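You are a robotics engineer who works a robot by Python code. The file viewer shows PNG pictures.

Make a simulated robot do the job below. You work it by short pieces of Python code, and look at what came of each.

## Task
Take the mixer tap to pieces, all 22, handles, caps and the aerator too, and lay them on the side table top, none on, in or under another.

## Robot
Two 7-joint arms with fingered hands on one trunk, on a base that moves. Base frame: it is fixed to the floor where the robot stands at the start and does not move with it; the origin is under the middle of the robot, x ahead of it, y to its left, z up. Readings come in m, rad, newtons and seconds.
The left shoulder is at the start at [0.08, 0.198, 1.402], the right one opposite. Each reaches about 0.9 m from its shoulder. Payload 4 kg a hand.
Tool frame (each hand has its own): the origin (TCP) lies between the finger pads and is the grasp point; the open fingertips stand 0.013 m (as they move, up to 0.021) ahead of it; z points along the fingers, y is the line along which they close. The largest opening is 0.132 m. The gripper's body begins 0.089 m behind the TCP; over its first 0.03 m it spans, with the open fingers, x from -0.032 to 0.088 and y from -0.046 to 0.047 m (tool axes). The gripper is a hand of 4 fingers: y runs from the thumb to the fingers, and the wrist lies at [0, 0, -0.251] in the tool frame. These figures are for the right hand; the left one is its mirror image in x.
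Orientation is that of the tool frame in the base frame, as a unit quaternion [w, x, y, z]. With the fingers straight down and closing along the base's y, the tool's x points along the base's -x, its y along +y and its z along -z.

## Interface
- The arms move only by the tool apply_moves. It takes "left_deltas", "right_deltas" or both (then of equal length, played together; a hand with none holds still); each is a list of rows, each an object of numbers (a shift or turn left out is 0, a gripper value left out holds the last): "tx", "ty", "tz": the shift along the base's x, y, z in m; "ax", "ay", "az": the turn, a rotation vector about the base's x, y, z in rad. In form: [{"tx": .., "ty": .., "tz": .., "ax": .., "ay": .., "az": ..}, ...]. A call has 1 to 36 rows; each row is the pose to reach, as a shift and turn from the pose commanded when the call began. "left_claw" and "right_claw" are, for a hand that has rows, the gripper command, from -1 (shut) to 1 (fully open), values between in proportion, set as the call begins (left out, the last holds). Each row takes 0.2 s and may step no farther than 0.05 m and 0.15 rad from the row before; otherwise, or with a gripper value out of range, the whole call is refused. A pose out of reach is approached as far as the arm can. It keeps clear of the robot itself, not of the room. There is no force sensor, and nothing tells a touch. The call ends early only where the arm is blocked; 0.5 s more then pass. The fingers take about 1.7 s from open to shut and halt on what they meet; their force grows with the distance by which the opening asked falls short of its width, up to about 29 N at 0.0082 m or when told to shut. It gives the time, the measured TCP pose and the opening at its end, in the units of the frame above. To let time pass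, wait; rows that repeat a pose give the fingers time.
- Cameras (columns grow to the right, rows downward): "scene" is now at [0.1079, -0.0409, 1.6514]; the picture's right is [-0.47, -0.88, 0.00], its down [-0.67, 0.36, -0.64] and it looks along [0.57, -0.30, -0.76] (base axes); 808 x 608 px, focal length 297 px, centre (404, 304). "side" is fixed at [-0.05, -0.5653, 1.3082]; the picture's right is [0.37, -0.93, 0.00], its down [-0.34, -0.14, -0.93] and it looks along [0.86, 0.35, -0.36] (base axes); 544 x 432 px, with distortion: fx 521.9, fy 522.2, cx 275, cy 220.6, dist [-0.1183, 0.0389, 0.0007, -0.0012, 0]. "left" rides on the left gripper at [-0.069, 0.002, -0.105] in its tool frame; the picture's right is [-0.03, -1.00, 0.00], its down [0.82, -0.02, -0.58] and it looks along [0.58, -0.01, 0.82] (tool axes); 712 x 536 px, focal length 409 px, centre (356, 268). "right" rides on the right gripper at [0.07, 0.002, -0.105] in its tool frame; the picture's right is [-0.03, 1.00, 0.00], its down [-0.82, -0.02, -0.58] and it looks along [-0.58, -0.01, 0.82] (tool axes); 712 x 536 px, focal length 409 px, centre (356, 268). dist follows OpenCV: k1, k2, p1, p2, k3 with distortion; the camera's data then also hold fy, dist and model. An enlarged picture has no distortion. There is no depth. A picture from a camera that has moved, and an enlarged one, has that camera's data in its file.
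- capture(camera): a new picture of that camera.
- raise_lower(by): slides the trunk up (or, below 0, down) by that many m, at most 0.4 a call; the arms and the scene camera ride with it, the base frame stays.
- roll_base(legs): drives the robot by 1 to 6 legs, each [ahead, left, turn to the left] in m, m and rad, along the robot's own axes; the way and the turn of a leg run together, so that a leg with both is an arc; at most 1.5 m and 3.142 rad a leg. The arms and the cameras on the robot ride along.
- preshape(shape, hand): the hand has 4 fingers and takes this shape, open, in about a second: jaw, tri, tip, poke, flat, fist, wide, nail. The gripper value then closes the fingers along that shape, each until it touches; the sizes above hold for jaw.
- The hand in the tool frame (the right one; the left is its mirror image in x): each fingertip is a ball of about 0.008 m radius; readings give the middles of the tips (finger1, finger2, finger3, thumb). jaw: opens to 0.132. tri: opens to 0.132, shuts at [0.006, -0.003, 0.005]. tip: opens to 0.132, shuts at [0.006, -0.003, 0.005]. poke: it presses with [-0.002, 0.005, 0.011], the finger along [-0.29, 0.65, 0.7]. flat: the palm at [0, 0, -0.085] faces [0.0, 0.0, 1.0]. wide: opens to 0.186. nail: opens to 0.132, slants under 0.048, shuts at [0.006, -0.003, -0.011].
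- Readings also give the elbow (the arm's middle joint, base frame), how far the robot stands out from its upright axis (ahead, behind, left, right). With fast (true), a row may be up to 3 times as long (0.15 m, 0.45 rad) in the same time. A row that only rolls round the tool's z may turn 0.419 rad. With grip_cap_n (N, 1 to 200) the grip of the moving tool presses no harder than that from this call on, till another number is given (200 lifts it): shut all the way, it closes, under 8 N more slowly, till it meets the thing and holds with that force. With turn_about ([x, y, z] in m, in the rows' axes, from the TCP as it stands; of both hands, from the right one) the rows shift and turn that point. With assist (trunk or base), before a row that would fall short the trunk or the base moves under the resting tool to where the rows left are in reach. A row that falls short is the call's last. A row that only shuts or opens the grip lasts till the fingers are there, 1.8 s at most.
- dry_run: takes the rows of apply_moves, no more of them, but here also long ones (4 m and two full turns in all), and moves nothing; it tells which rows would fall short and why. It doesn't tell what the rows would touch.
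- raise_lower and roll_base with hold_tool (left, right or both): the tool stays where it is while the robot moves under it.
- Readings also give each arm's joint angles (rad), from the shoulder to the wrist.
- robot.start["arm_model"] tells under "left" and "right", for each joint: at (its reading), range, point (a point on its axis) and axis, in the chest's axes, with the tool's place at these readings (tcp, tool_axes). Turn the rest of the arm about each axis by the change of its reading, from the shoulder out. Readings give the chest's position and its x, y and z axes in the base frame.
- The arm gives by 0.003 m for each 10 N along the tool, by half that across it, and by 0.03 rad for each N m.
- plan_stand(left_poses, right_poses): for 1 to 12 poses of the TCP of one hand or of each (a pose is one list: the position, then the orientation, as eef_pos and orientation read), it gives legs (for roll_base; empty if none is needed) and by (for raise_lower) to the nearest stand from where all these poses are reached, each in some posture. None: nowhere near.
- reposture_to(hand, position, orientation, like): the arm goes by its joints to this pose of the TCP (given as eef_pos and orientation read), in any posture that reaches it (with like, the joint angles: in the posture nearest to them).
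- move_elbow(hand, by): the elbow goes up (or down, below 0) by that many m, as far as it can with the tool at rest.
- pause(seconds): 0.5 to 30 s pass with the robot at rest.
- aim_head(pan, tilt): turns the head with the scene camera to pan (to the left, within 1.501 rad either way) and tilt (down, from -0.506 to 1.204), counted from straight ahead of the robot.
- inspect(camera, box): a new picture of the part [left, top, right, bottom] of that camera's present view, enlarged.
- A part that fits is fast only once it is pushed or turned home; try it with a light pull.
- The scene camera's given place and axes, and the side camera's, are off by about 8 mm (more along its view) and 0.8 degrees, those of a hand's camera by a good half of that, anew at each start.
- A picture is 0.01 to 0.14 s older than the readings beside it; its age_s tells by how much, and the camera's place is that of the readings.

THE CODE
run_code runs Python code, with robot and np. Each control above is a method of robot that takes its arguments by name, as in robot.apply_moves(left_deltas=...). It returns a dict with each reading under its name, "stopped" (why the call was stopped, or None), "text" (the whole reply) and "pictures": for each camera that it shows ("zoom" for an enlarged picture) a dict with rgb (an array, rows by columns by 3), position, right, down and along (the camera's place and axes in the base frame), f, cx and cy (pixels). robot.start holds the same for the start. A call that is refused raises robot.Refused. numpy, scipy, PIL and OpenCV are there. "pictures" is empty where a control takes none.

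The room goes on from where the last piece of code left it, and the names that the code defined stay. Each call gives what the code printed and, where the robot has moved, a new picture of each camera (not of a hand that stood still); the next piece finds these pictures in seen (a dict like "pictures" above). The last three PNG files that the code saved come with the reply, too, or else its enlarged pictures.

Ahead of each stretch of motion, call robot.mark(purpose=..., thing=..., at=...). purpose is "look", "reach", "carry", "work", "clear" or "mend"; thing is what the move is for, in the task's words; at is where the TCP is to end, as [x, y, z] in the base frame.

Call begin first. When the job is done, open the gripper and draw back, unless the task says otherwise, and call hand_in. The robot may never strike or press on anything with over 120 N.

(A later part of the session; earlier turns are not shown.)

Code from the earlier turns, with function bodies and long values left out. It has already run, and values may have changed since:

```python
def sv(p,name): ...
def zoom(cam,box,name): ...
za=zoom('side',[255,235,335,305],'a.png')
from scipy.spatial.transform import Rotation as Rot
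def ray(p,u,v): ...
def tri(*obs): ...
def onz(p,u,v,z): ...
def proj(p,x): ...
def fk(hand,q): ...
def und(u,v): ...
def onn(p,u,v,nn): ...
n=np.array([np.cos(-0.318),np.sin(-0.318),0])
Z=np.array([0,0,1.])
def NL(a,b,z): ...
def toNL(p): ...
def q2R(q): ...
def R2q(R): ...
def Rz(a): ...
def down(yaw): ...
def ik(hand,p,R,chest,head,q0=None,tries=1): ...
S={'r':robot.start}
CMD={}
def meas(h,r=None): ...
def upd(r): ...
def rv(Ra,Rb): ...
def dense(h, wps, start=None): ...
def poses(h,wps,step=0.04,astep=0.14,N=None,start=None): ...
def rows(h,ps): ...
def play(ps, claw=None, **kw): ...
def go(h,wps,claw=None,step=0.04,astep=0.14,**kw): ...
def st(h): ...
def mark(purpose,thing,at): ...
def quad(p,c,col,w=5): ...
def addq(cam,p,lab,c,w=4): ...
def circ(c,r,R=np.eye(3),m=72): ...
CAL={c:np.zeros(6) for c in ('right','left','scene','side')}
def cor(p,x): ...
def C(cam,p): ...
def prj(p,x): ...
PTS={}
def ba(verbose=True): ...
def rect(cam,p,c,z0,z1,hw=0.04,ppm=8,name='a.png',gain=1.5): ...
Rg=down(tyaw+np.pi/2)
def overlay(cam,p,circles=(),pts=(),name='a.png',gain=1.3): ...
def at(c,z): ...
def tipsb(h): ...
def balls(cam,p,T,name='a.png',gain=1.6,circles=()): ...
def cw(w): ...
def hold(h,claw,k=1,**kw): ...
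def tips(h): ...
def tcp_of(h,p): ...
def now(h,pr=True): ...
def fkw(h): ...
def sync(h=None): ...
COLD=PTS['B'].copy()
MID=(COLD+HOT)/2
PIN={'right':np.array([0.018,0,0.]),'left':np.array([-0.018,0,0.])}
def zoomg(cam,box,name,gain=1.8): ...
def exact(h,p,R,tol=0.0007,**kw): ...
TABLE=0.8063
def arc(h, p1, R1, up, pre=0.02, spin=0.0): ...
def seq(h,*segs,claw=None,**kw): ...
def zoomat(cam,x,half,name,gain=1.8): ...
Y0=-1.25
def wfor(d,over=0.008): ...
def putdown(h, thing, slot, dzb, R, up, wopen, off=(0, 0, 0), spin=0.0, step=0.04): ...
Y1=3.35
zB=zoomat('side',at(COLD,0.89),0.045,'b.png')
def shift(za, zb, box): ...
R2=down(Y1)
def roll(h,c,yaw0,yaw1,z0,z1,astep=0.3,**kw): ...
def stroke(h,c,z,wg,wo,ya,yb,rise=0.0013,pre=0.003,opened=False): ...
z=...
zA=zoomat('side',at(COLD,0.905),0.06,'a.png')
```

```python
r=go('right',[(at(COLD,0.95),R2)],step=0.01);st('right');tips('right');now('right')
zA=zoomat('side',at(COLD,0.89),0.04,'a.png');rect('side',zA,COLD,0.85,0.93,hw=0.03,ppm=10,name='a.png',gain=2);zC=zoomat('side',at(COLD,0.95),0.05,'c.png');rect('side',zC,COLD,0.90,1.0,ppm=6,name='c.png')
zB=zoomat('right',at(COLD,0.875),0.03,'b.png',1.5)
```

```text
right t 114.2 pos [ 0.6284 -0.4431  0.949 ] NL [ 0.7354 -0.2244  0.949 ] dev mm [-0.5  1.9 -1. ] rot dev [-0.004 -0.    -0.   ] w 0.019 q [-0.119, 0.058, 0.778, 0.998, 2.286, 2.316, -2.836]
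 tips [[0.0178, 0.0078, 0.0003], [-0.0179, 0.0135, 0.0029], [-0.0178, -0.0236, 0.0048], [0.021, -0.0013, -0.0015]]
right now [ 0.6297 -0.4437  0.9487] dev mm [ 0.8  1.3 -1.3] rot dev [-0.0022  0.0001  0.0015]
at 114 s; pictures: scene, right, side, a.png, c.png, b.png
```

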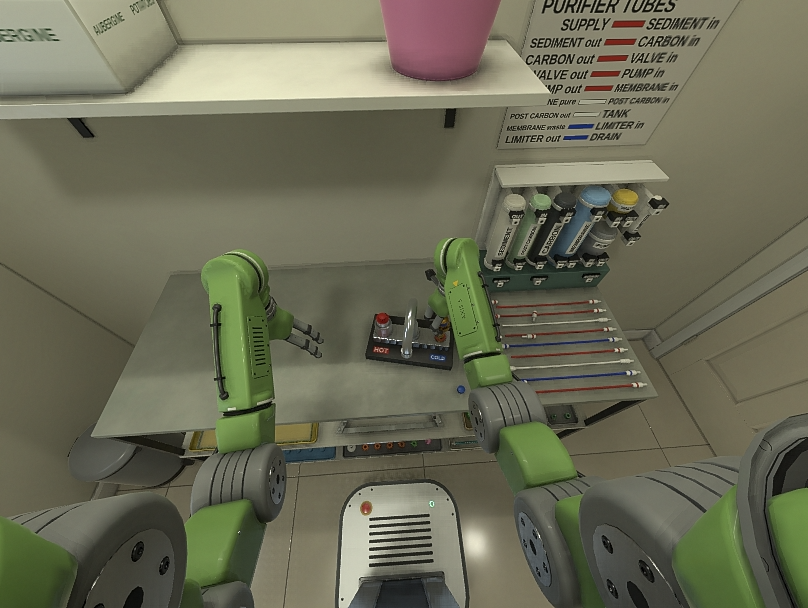

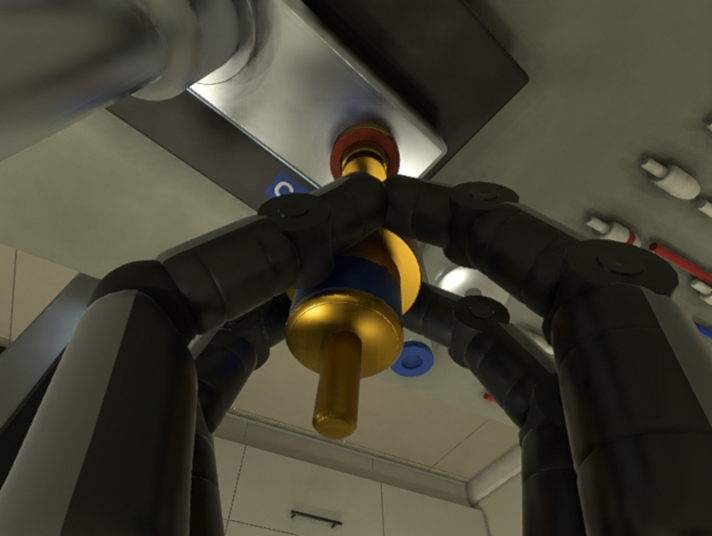

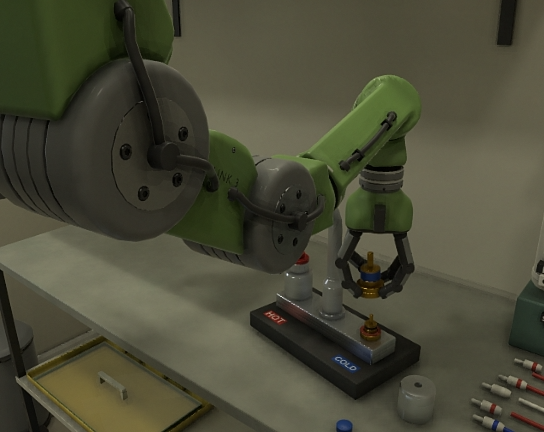

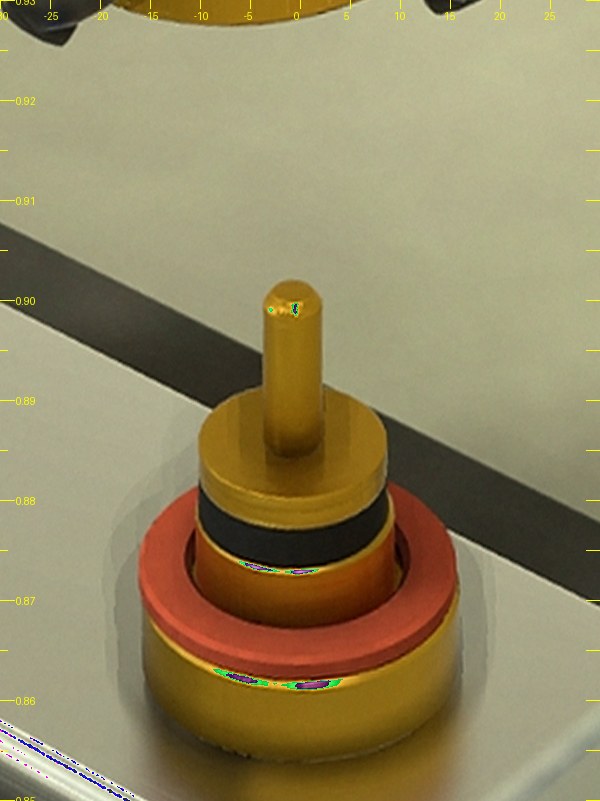

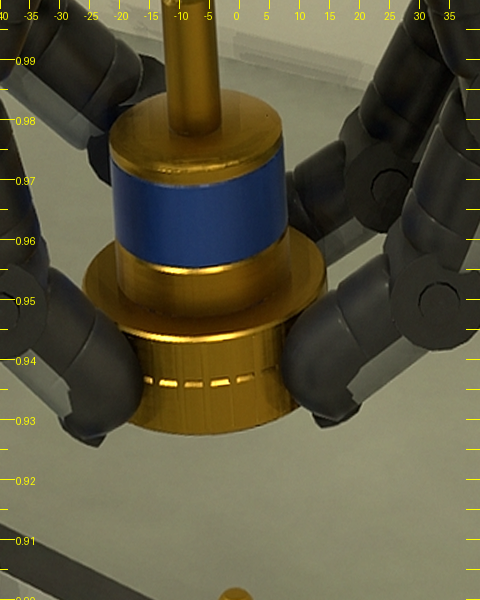

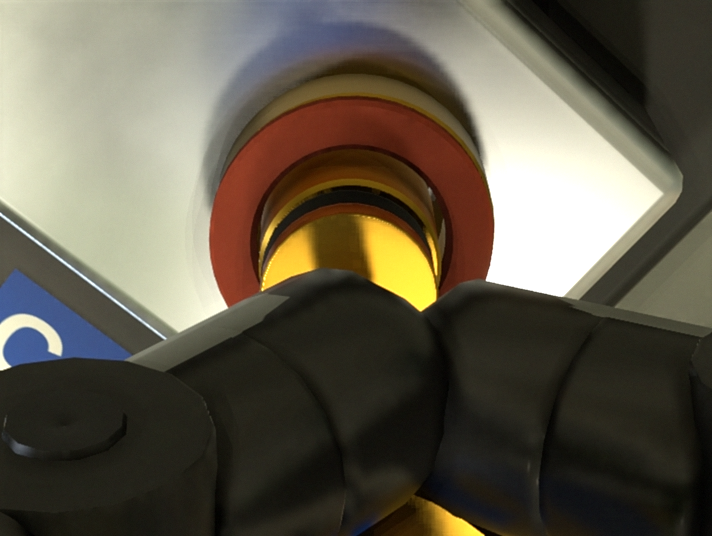

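```python
R3=down(1.25)
putdown('right','cold headgear',NL(0.79,-0.335,TABLE),0.0125,R3,0.955,0.05,off=(-0.004,-0.005,0))
zB=zoomat('right',NL(0.79,-0.335,0.83),0.04,'b.png',1.5)
tgt=at(COLD,0.899)-Rg@PIN['right']
mark('reach','cold plunger',tgt)
ps=poses('right',[(CMD['right'][0]+Z*0.075,R3)],0.025);play({'right':ps})
r=seq('right',(arc('right',tgt+Z*0.022,Rg,0.935),0.04),claw=cw(0.02));now('right')
zC=zoomat('right',at(COLD,0.885),0.025,'c.png',1.3);overlay('right',zC,[(at(COLD,0.885),0.0095),(at(COLD,0.872),0.016),(at(COLD,0.9),0.003)],name='c.png')
zA=zoomat('side',NL(0.75,-0.29,0.86),0.08,'a.png')
```

```text
right now [ 0.6406 -0.5646  0.8179] dev mm [-0.5  1.9 -0.9] rot dev [ 0.0044 -0.0034  0.0039]
 tips [[0.0178, 0.0078, 0.0003], [-0.0182, 0.0131, 0.0026], [-0.0178, -0.0236, 0.0048], [0.0193, -0.0015, -0.0013]]
right now [ 0.6363 -0.4279  0.9215] dev mm [-1.5  1.4  0.5] rot dev [-0.0045  0.0008 -0.005 ]
at 123 s; pictures: scene, right, side, b.png, c.png, a.png
```

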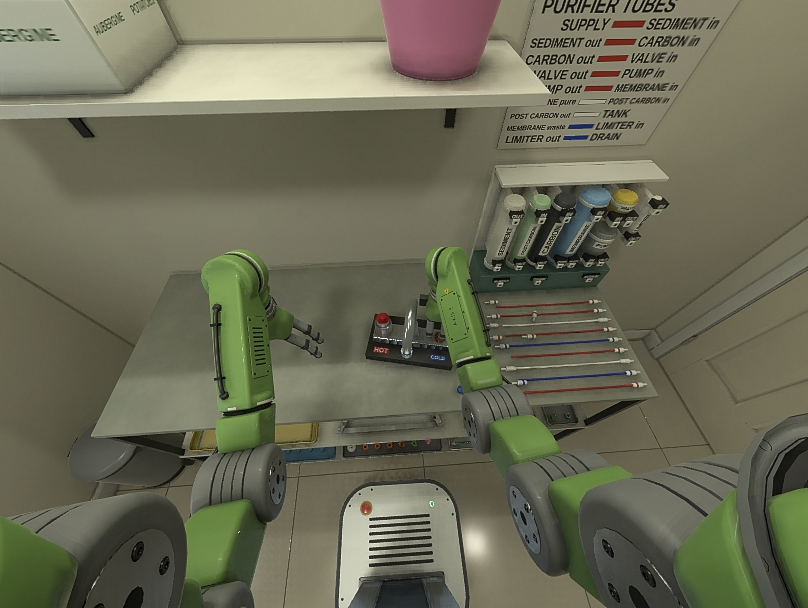

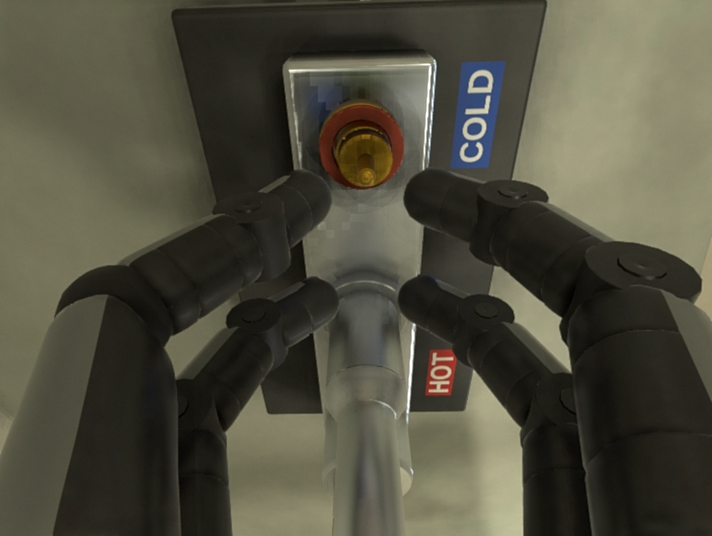

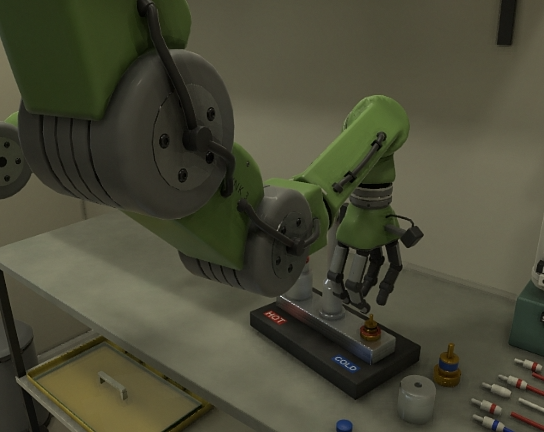

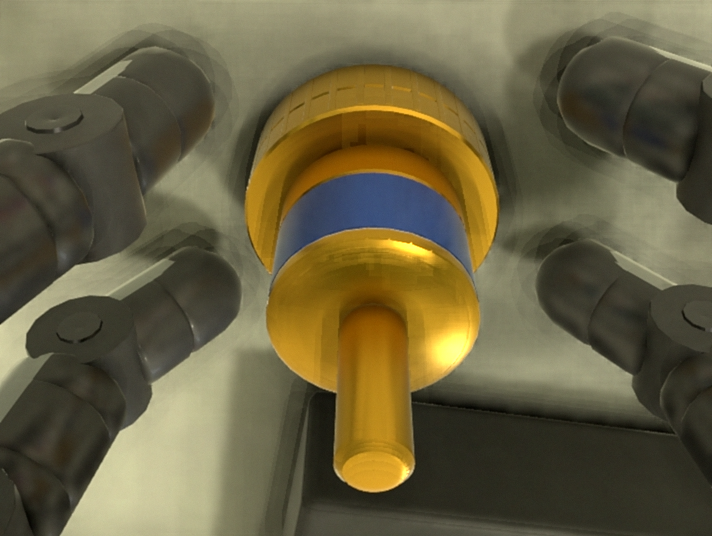

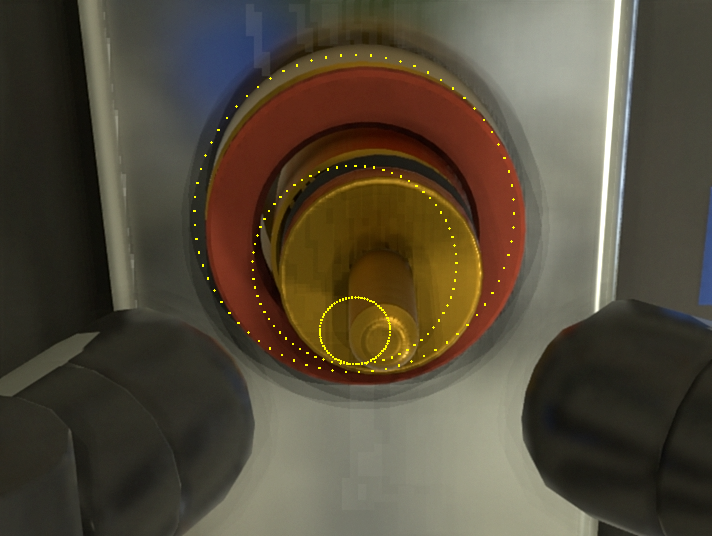

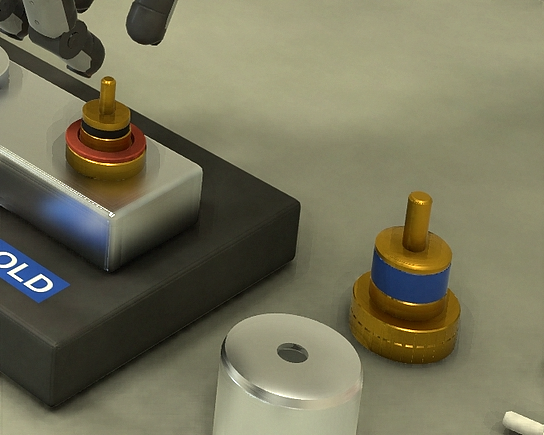

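```python
pj=onz(C('right',zC),385,338,0.900);print(pj,(pj-at(COLD,0.9))*1e3,onz(C('right',zC),381,275,0.885))
def pinch(h,thing,c,ztcp,R,force,claw=-1,pre=0.004):
    t=at(c,ztcp)-R@PIN[h]
    mark('reach',thing,t);sync(h)
    go(h,[(t+Z*pre,R)],step=0.012);sync(h);go(h,[(t,R)]);now(h)
    hold(h,claw,grip_cap_n=force);tips(h);now(h);return t
t=pinch('right','cold plunger',pj,0.899,Rg,8)
zB=zoomat('right',at(COLD,0.89),0.02,'b.png',1.5)
mark('work','cold plunger',t+Z*0.025)
r=go('right',[(t+Z*0.025,Rg)],step=0.006);tips('right');now('right')
zA=zoomat('side',at(COLD,0.895),0.04,'a.png');zC=zoomat('right',at(COLD,0.895),0.03,'c.png',1.5)
```

```text
[ 0.627  -0.4432  0.9   ] [-1.89061932  1.78683411  0.        ] [ 0.6271 -0.4433  0.885 ]
right now [ 0.6361 -0.4278  0.8982] dev mm [ 0.2 -0.2 -0.8] rot dev [-0.0065 -0.0007  0.0027]
 tips [[0.0183, 0.0087, 0.0048], [-0.0183, 0.0049, 0.0041], [-0.0187, -0.0056, 0.0039], [0.0185, -0.0077, 0.0057]]
right now [ 0.6364 -0.4284  0.8985] dev mm [ 0.6 -0.9 -0.5] rot dev [-0.0088 -0.0015  0.0029]
 tips [[0.0183, 0.0087, 0.0048], [-0.0183, 0.0049, 0.0041], [-0.0187, -0.0056, 0.0039], [0.0185, -0.0077, 0.0057]]
right now [ 0.6355 -0.4274  0.9232] dev mm [-0.4  0.1 -0.8] rot dev [-0.0075 -0.0015  0.0037]
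at 127 s; pictures: scene, right, side, b.png, a.png, c.png
```

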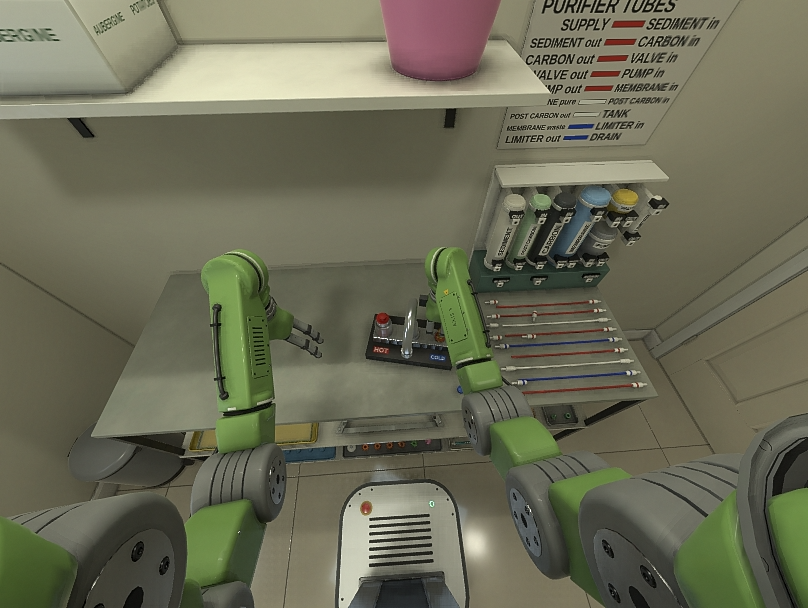

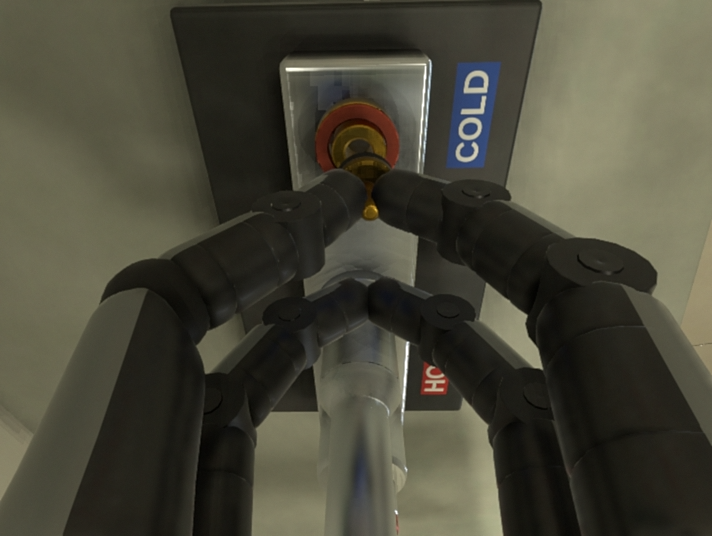

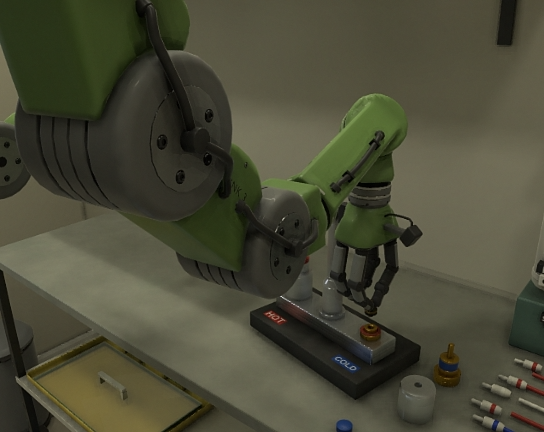

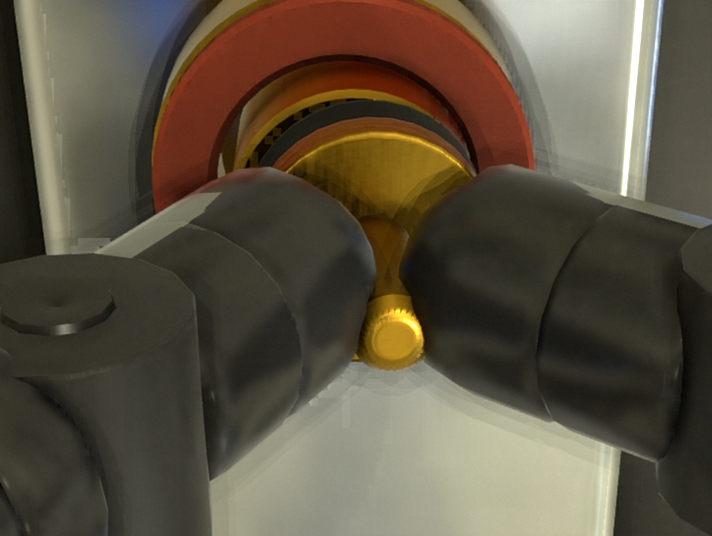

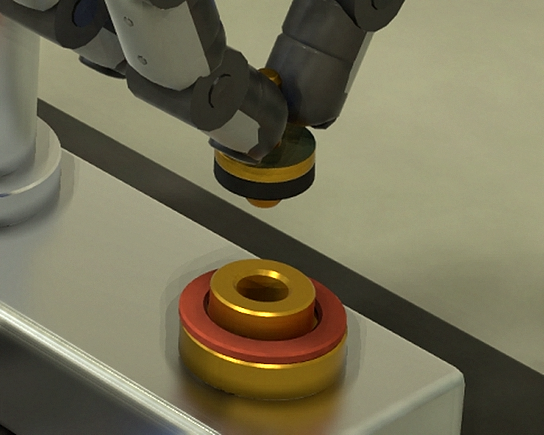

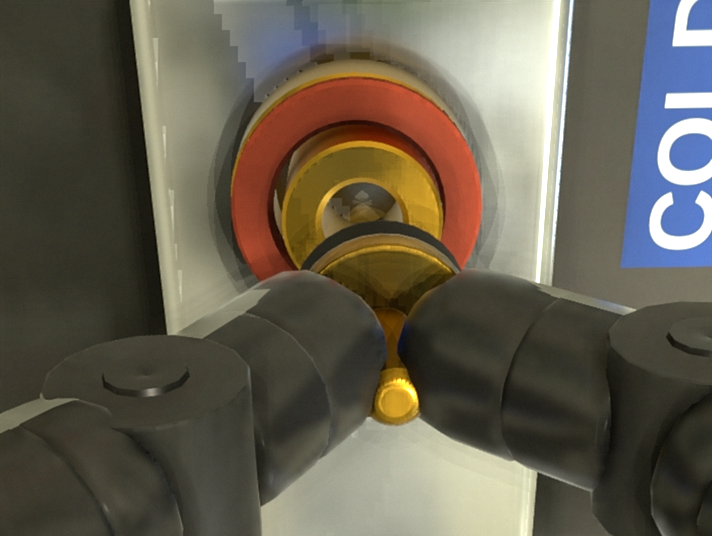

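```python
zA=zoomat('side',at(COLD,0.908),0.02,'a.png',2.2)
putdown('right','cold plunger',NL(0.588,-0.215,TABLE),0.0255,Rg,0.935,0.03,off=PIN['right'])
zB=zoomat('right',NL(0.588,-0.215,0.82),0.03,'b.png',1.5)
zC=zoomat('scene',at(MID,0.93),0.13,'c.png',1.5)
```

```text
right now [ 0.4992 -0.3731  0.8324] dev mm [-1.4 -0.2  0.6] rot dev [ 0.0011 -0.0026 -0.0052]
 tips [[0.0183, 0.0087, 0.0048], [-0.0183, 0.0049, 0.0041], [-0.0187, -0.0056, 0.0039], [0.0185, -0.0077, 0.0057]]
at 132 s; pictures: scene, right, side, a.png, b.png, c.png
```

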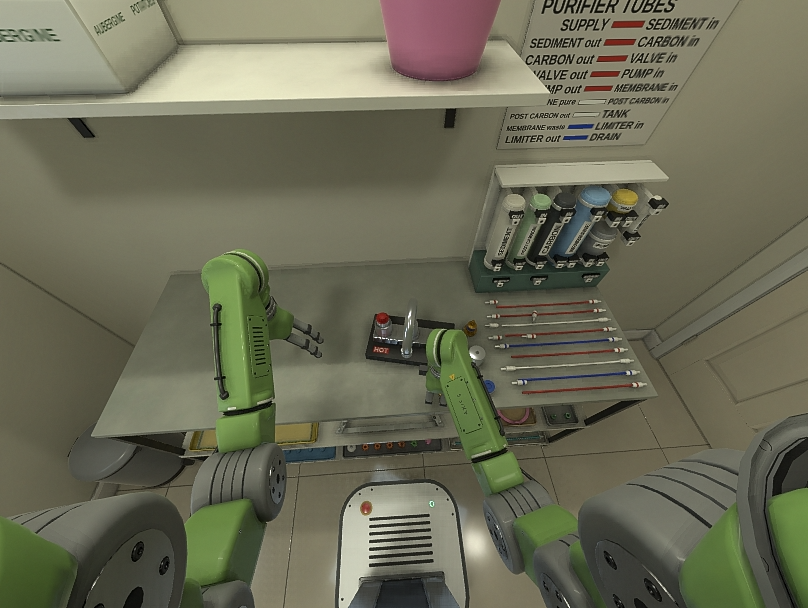

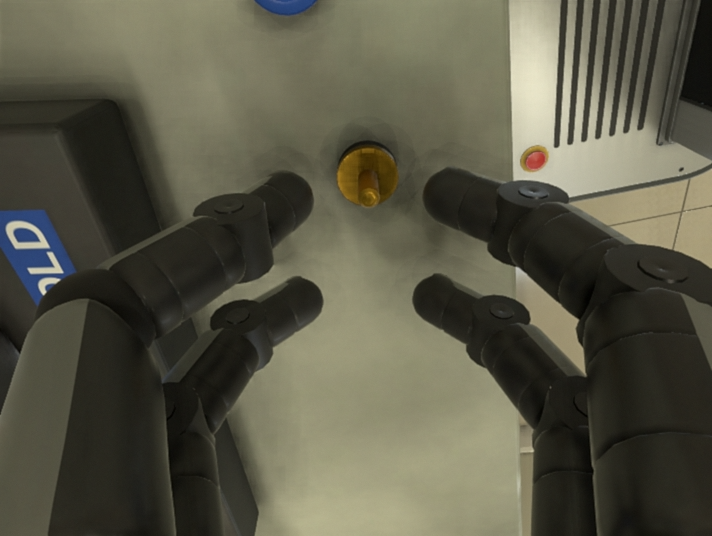

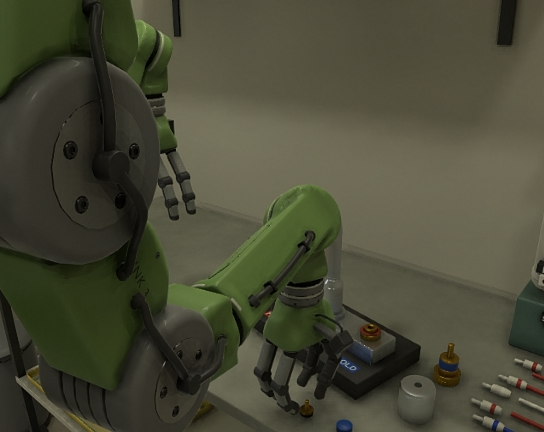

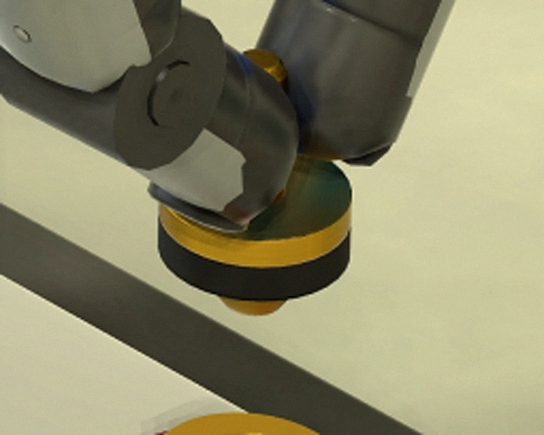

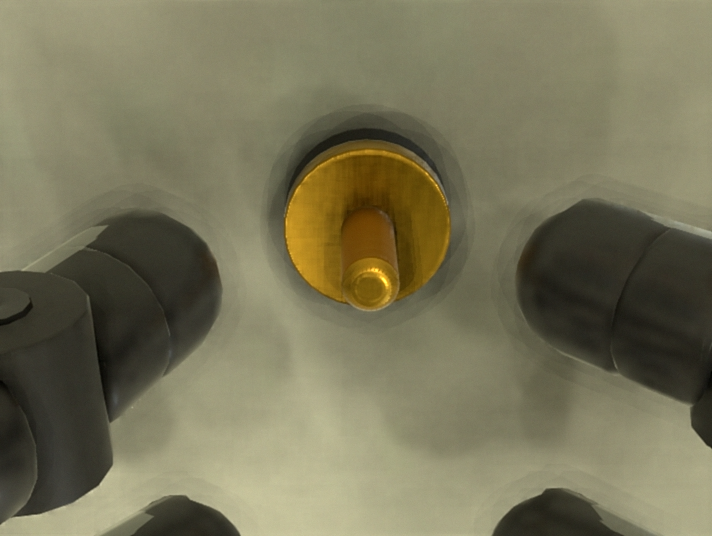

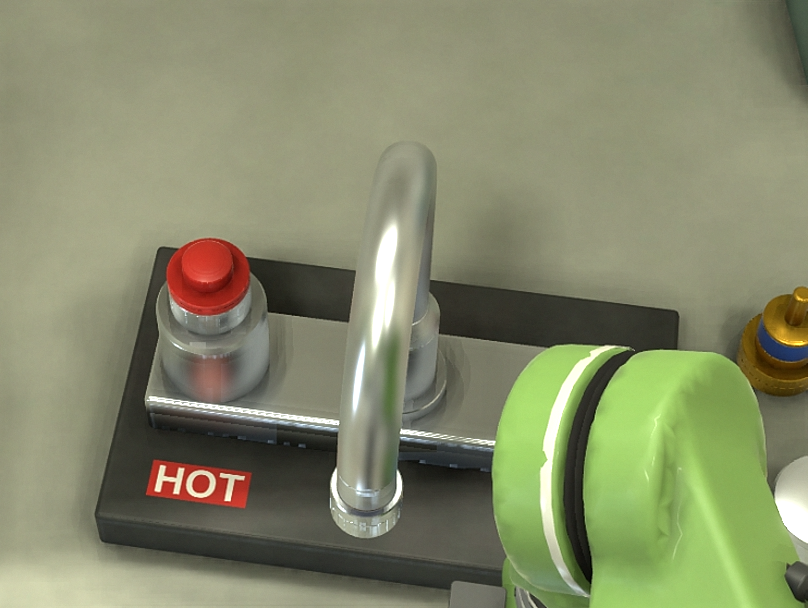

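```python
addq('scene',zC,'H',[(153,460),(251,471),(246,508),(146,495)])
ba(False);print(PTS['B'],PTS['R'],{k:(v*1e3).round(1) for k,v in CAL.items()})
COLD=PTS['B'].copy();HOT=PTS['R'].copy();MID=(COLD+HOT)/2
l2=(HOT-COLD);l2[2]=0;l2/=np.linalg.norm(l2);n2=np.array([l2[1],-l2[0],0]);tyaw=np.arctan2(n2[1],n2[0])
AER=at(MID-0.12*n2,0.9875);print(AER,toNL(AER))
overlay('scene',zC,[(at(AER,0.997),0.0135),(at(AER,0.979),0.0135)],name='a.png',gain=1.2)
overlay('side',za,[(at(AER,0.997),0.0135),(at(AER,0.979),0.0135)],name='b.png',gain=1.5)
def sideR(psi,phi,h='right'):
    # tool z along heading psi (base yaw), pitched down by phi; camera on top
    z=np.array([np.cos(psi)*np.cos(phi),np.sin(psi)*np.cos(phi),-np.sin(phi)]);u=np.array([np.cos(psi)*np.sin(phi),np.sin(psi)*np.sin(phi),np.cos(phi)])
    x=u if h=='right' else -u
    return np.c_[x,np.cross(z,x),z]
ch=np.array(S['r']['chest position']);print(ch,S['r']['right_joint angles'])
def pts_w(h,q,ch): return (Rz(-0.318)@fk(h,q)[2].T).T+ch
for h in ('right','left'):
  for phi in (0.2,0.5):
    print(h,'phi',phi);mid=0.9 if h=='right' else -0.9
    q0=np.array(S['r'][h+'_joint angles'])
    for f in np.linspace(1.5,phi,6):
        R=sideR(mid-0.318,f,h);e,q0=ik(h,AER-R@PIN[h],R,ch,-0.318,q0)
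    out=[]
    for sg in (1,-1):
        q=q0
        for ps in np.arange(0,2.2,0.3):
            R=sideR(mid+sg*ps-0.318,phi,h);e,q=ik(h,AER-R@PIN[h],R,ch,-0.318,q);out.append((round(mid+sg*ps,2),e,q.tolist(),toNL(pts_w(h,q,ch)[3]).round(2).tolist()))
            if e>0.003:break
    for o in sorted(out): print('  ',*o)
```

```text
[ 0.62925433 -0.44384513  0.94301369] [ 0.71250639 -0.29657553  0.94304125] {'right': array([-3.5, -1.1,  4.9,  0.9,  0.5,  0.8]), 'left': array([ 0.,  0., -0.,  0., -0., -0.]), 'scene': array([ 5.5, -0.5, 17.1, -2.7,  7.5,  1.5]), 'side': array([-2.3,  0.7,  1. ,  8.7, -4.3,  4. ])}
[ 0.56641669 -0.31115662  0.9875    ] [ 0.6353 -0.1185  0.9875]
[ 0.1608 -0.1372  1.4094] [-0.246, -0.213, 0.312, 1.593, 2.431, 2.087, -0.264]
right phi 0.2
   -1.2 0.0054 [-0.96, 0.7, -0.42, 1.03, 0.69, 2.83, -0.85] [0.38, -0.12, 1.13]
   -0.9 0.0 [-1.04, 0.39, -0.33, 1.39, 0.87, 2.46, -0.76] [0.33, -0.18, 1.09]
   -0.6 0.0 [-1.09, 0.16, -0.32, 1.68, 1.08, 2.07, -0.62] [0.29, -0.25, 1.07]
   -0.3 0.0 [-1.08, -0.07, -0.31, 1.89, 1.27, 1.65, -0.48] [0.25, -0.31, 1.07]
   0.0 0.0 [-0.95, -0.28, -0.29, 2.03, 1.44, 1.11, -0.32] [0.21, -0.36, 1.09]
   0.3 0.0 [-0.6, -0.39, -0.31, 2.12, 1.65, 0.34, -0.2] [0.15, -0.36, 1.1]
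   0.6 0.0 [-0.11, -0.37, -0.32, 2.11, 1.57, -0.56, 0.2] [0.13, -0.29, 1.1]
   0.9 0.0 [0.18, -0.19, -0.38, 2.04, 1.74, -1.26, 0.35] [0.18, -0.26, 1.08]
   0.9 0.0 [0.18, -0.19, -0.38, 2.04, 1.74, -1.26, 0.35] [0.18, -0.26, 1.08]
   1.2 0.0 [0.27, 0.03, -0.4, 1.88, 1.92, -1.76, 0.51] [0.25, -0.27, 1.07]
   1.5 0.0 [0.26, 0.26, -0.41, 1.65, 2.11, -2.16, 0.65] [0.33, -0.29, 1.08]
   1.8 0.0 [0.2, 0.47, -0.36, 1.32, 2.33, -2.56, 0.8] [0.4, -0.3, 1.1]
   2.1 0.009 [0.11, 0.89, -0.42, 0.66, 2.35, -2.83, 0.65] [0.51, -0.3, 1.17]
right phi 0.5
   0.9 0.0842 [-0.51, -0.38, -0.21, 2.36, 2.83, 0.94, -1.98] [0.16, -0.34, 1.09]
   0.9 0.0842 [-0.51, -0.38, -0.21, 2.36, 2.83, 0.94, -1.98] [0.16, -0.34, 1.09]
left phi 0.2
   -0.9 0.1813 [-0.17, 0.16, -0.21, 2.27, 2.83, 2.36, 2.97] [0.33, 0.11, 1.07]
   -0.9 0.1813 [-0.17, 0.16, -0.21, 2.27, 2.83, 2.36, 2.97] [0.33, 0.11, 1.07]
left phi 0.5
   -0.9 0.1337 [-0.15, 0.16, -0.21, 2.22, 2.83, 2.36, 2.97] [0.33, 0.11, 1.07]
   -0.9 0.1337 [-0.15, 0.16, -0.21, 2.22, 2.83, 2.36, 2.97] [0.33, 0.11, 1.07]
at 132 s; pictures: a.png, b.png
```

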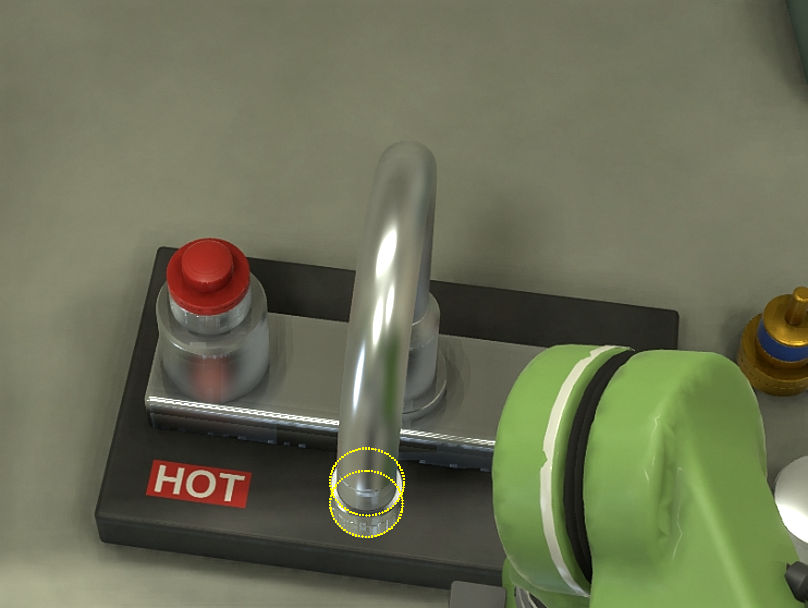

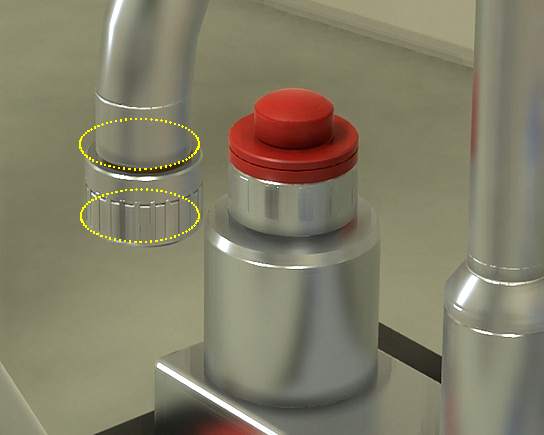

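```python
AER=at(MID-0.1205*n2-0.0008*l2,0.9845)
def spoutline():
    P=[at(MID,z) for z in np.arange(0.87,1.015,0.005)]
    P+=[at(MID,1.015)-n2*0.06*(1-np.cos(a))+Z*0.06*np.sin(a) for a in np.linspace(0,np.pi,40)]
    P+=[at(AER,z) for z in np.arange(0.98,1.015,0.005)]
    return np.array(P)
def handpts(h,w):
    P=[];y=w/2+0.008
    for sx in (-.018,.018):
        for sy in (-1,1):
            K=[(y,0.005),(y+0.02,-0.015),(max(y+0.028,0.045),-0.045),(0.036,-0.09)]
            for (a,b),(c,d) in zip(K,K[1:]):
                for t in np.linspace(0,1,5): P.append((sx,sy*(a+(c-a)*t),b+(d-b)*t,0.011))
    for x in (-.015,.015):
        for yy in (-.028,0,.028):
            for z in (-.105,-.13): P.append((x,yy,z,0.02))
    for x in (0.045,0.06,0.072): P.append((x,0,-0.108,0.018))
    for z in (-.15,-.17,-.19): P.append((0,0,z,0.045))
    for z in (-.22,-.25): P.append((0,0,z,0.07))
    P=np.array(P)
    if h=='left': P[:,0]*=-1
    return P
def clear(h,ps,w,obst=None,r=0.0135):
    O=spoutline() if obst is None else obst;H=handpts(h,w);out=[];low=[]
    for p,R in ps:
        X=p+H[:,:3]@R.T;out.append((np.linalg.norm(X[:,None]-O[None],axis=2).min(1)-H[:,3]-r).min());low.append((X[:,2]-H[:,3]).min())
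    return np.round(out,3),round(min(low),3)
PHI=0.2
def apose(psi,z=None,back=0.,phi=None):
    R=sideR(psi-0.318,PHI if phi is None else phi);c=AER if z is None else at(AER,z)
    return c-R@PIN['right']-R[:,2]*back,R
sync()
p0,R0=CMD['right']
pre=apose(-0.1,back=0.065)
psR=poses('right',[(p0+Z*0.04,R0),(p0+Z*0.075-n*0.035,Rot.from_rotvec(0.25*rv(pre[1],R0)).as_matrix()@R0),pre],0.03,0.12)
print(len(psR),clear('right',psR,0.05))
RL=Rot.from_rotvec(-0.25*n2).as_matrix()@down(tyaw+np.pi/2);print(RL[:,2]@l2)
pL=NL(0.70,0.24,1.03)
psL=poses('left',[(pL,RL)],N=len(psR))
r=robot.dry_run(right_deltas=rows('right',psR),left_deltas=rows('left',psL));print(r['text'])
orb=[apose(a) for a in np.r_[np.arange(-0.1,-0.9,-0.25),np.arange(-0.85,1.9,0.27)]]
print(clear('right',orb,0.05))
r=robot.dry_run(right_deltas=rows('right',psR[1::2]+[pre]+orb));print(r['text'])
```

```text
19 (array([0.018, 0.024, 0.033, 0.034, 0.033, 0.031, 0.025, 0.025, 0.027,
       0.024, 0.02 , 0.019, 0.021, 0.022, 0.022, 0.025, 0.03 , 0.036,
       0.043]), np.float64(0.846))
-0.24740395925452288
every row is in reach
left fingertips at the last pose, as now bent (base frame): [[0.683, 0.059, 1.02], [0.666, 0.028, 1.029], [0.795, -0.044, 1.029], [0.812, -0.014, 1.021]]
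right fingertips at the last pose, as now bent (base frame): [[0.502, -0.309, 0.996], [0.497, -0.306, 0.961], [0.515, -0.265, 0.96], [0.521, -0.267, 0.997]]
(array([0.009, 0.009, 0.009, 0.009, 0.009, 0.009, 0.009, 0.009, 0.009,
       0.009, 0.009, 0.009, 0.009, 0.009, 0.009]), np.float64(0.937))
right hand would fall short: row 24 (row 24: joint 7 at its end (1 is at the shoulder); short by 0.001 m and 4.398 rad; another posture of the arm reaches the last pose; with assist the robot looks for a place from which the rows are in reach)
right fingertips at the last pose, as now bent (base frame): [[0.589, -0.308, 0.983], [0.587, -0.314, 0.948], [0.542, -0.312, 0.948], [0.543, -0.306, 0.984]]
at 132 s; pictures: scene, side
```

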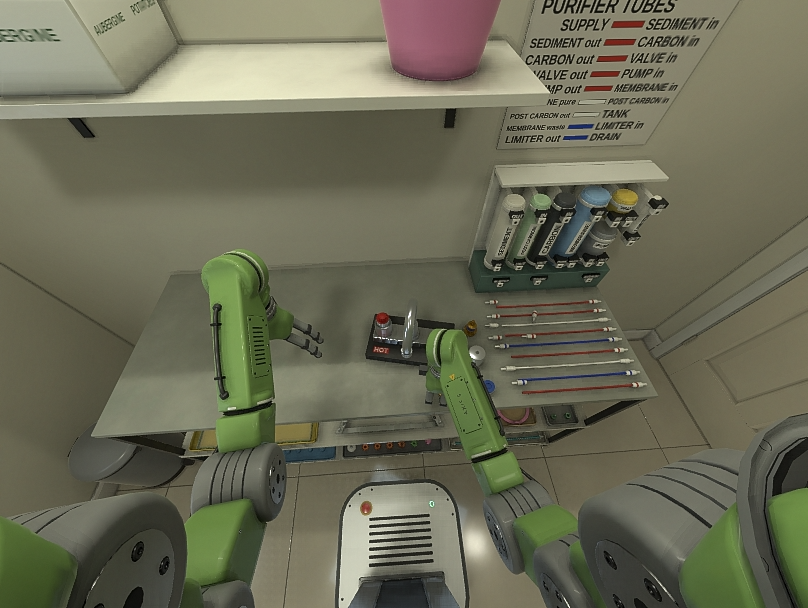

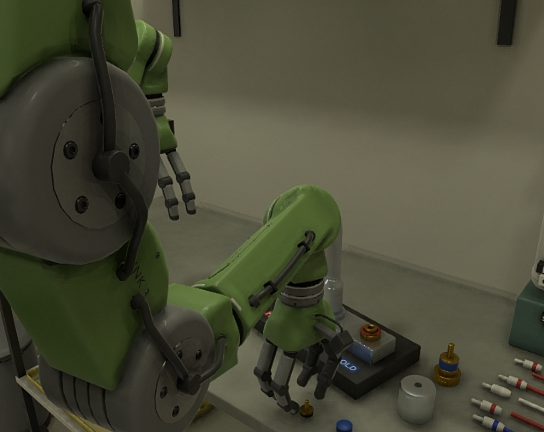

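```python
mark('reach','aerator',apose(-0.1)[0])
r=play({'right':psR,'left':psL},{'right':cw(0.05)});st('right');st('left');now('right');now('left')
zA=zoomat('right',AER,0.03,'a.png',1.5);overlay('right',zA,[(at(AER,0.9935),0.0135),(at(AER,0.9755),0.0135)],name='a.png')
zB=zoomat('left',AER,0.05,'b.png',1.5)
```

```text
right t 136.6 pos [ 0.5035 -0.2835  0.9804] NL [ 0.5669 -0.1119  0.9804] dev mm [-0.6  0.8  0.6] rot dev [-0.002  0.005 -0.009] w 0.0487 q [-1.328, -0.531, 0.216, 1.777, 1.243, 1.702, -0.44]
left t 136.6 pos [0.7398 0.0087 1.0291] NL [0.7    0.2396 1.0291] dev mm [-0.1 -0.4 -0.9] rot dev [-0.    -0.004  0.003] w 0.1319 q [0.4, -0.028, 1.326, 0.511, 2.367, 2.519, -1.525]
right now [ 0.5043 -0.2839  0.978 ] dev mm [ 0.2  0.4 -1.8] rot dev [-0.0004  0.0079 -0.0053]
left now [0.7418 0.0085 1.0296] dev mm [ 1.8 -0.6 -0.4] rot dev [-0.0017 -0.0025 -0.001 ]
at 137 s; pictures: scene, right, left, side, a.png, b.png
```

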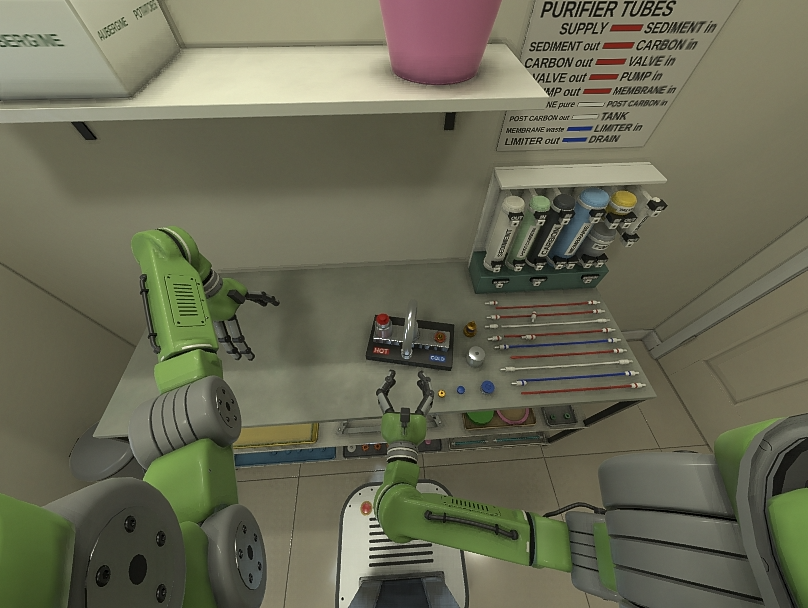

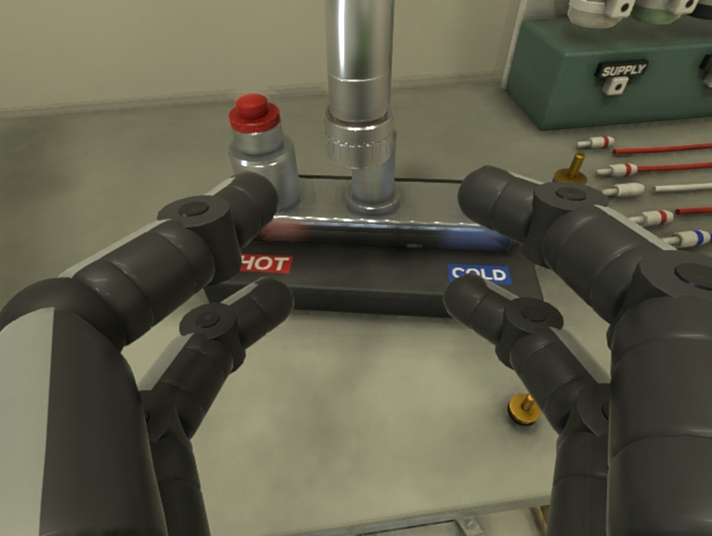

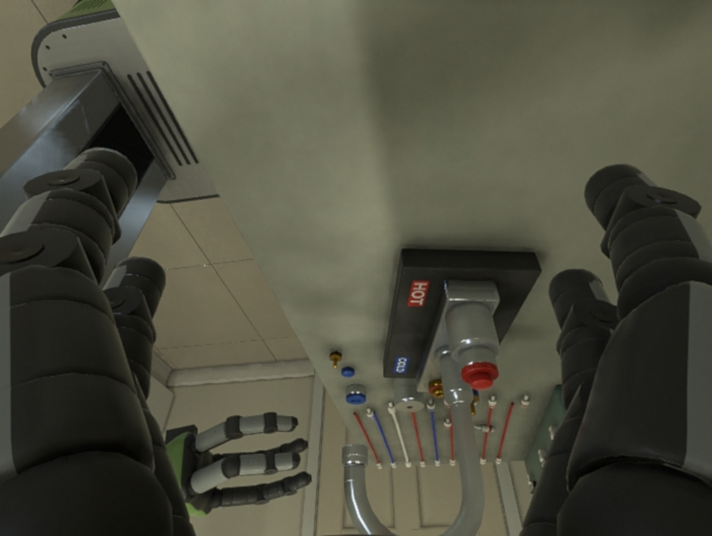

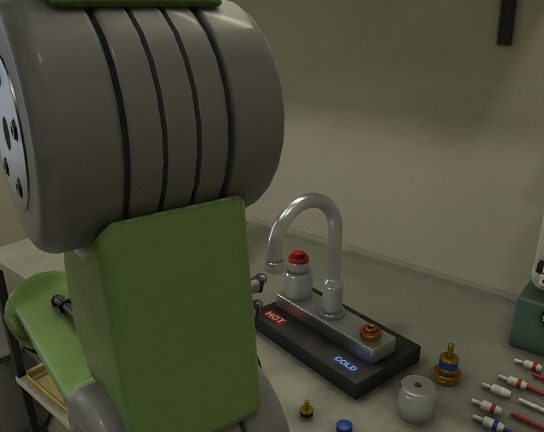

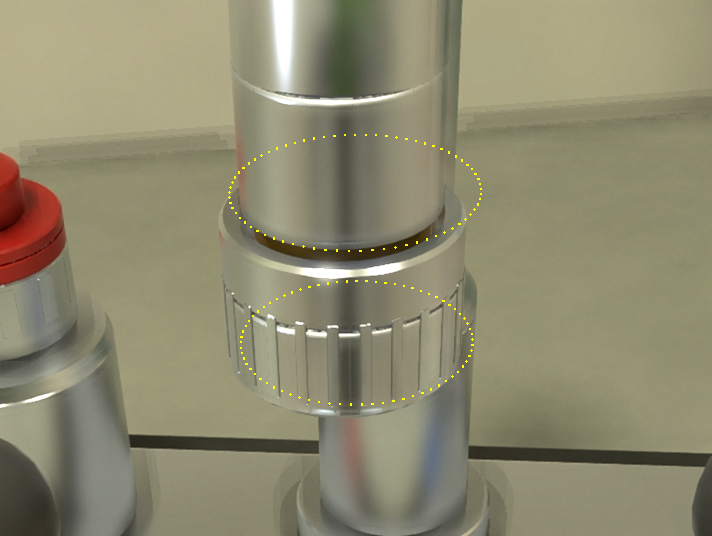

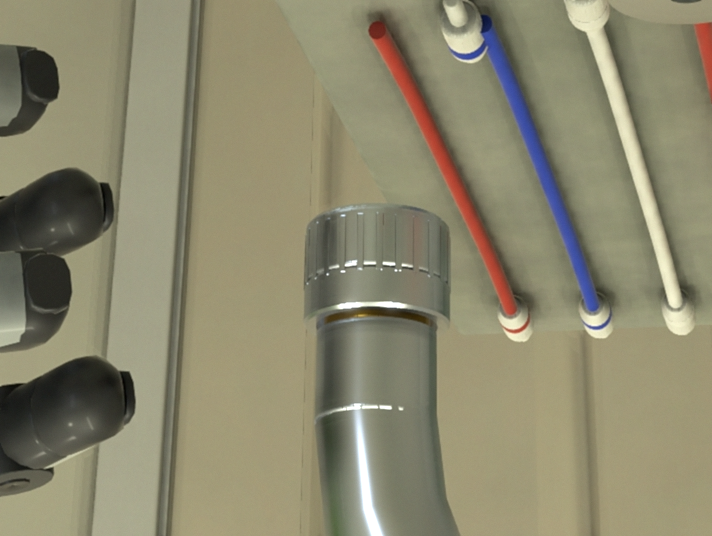

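```python
zRa,zLa=zA,zB
zL1=zoomg('left',[360,245,560,400],'a.png',1.3);zR1=zoomg('right',[225,200,525,310],'b.png',1.3);zL2=zoomg('left',[60,130,660,340],'c.png',1.5)
```

```text
at 137 s; pictures: a.png, b.png, c.png
```

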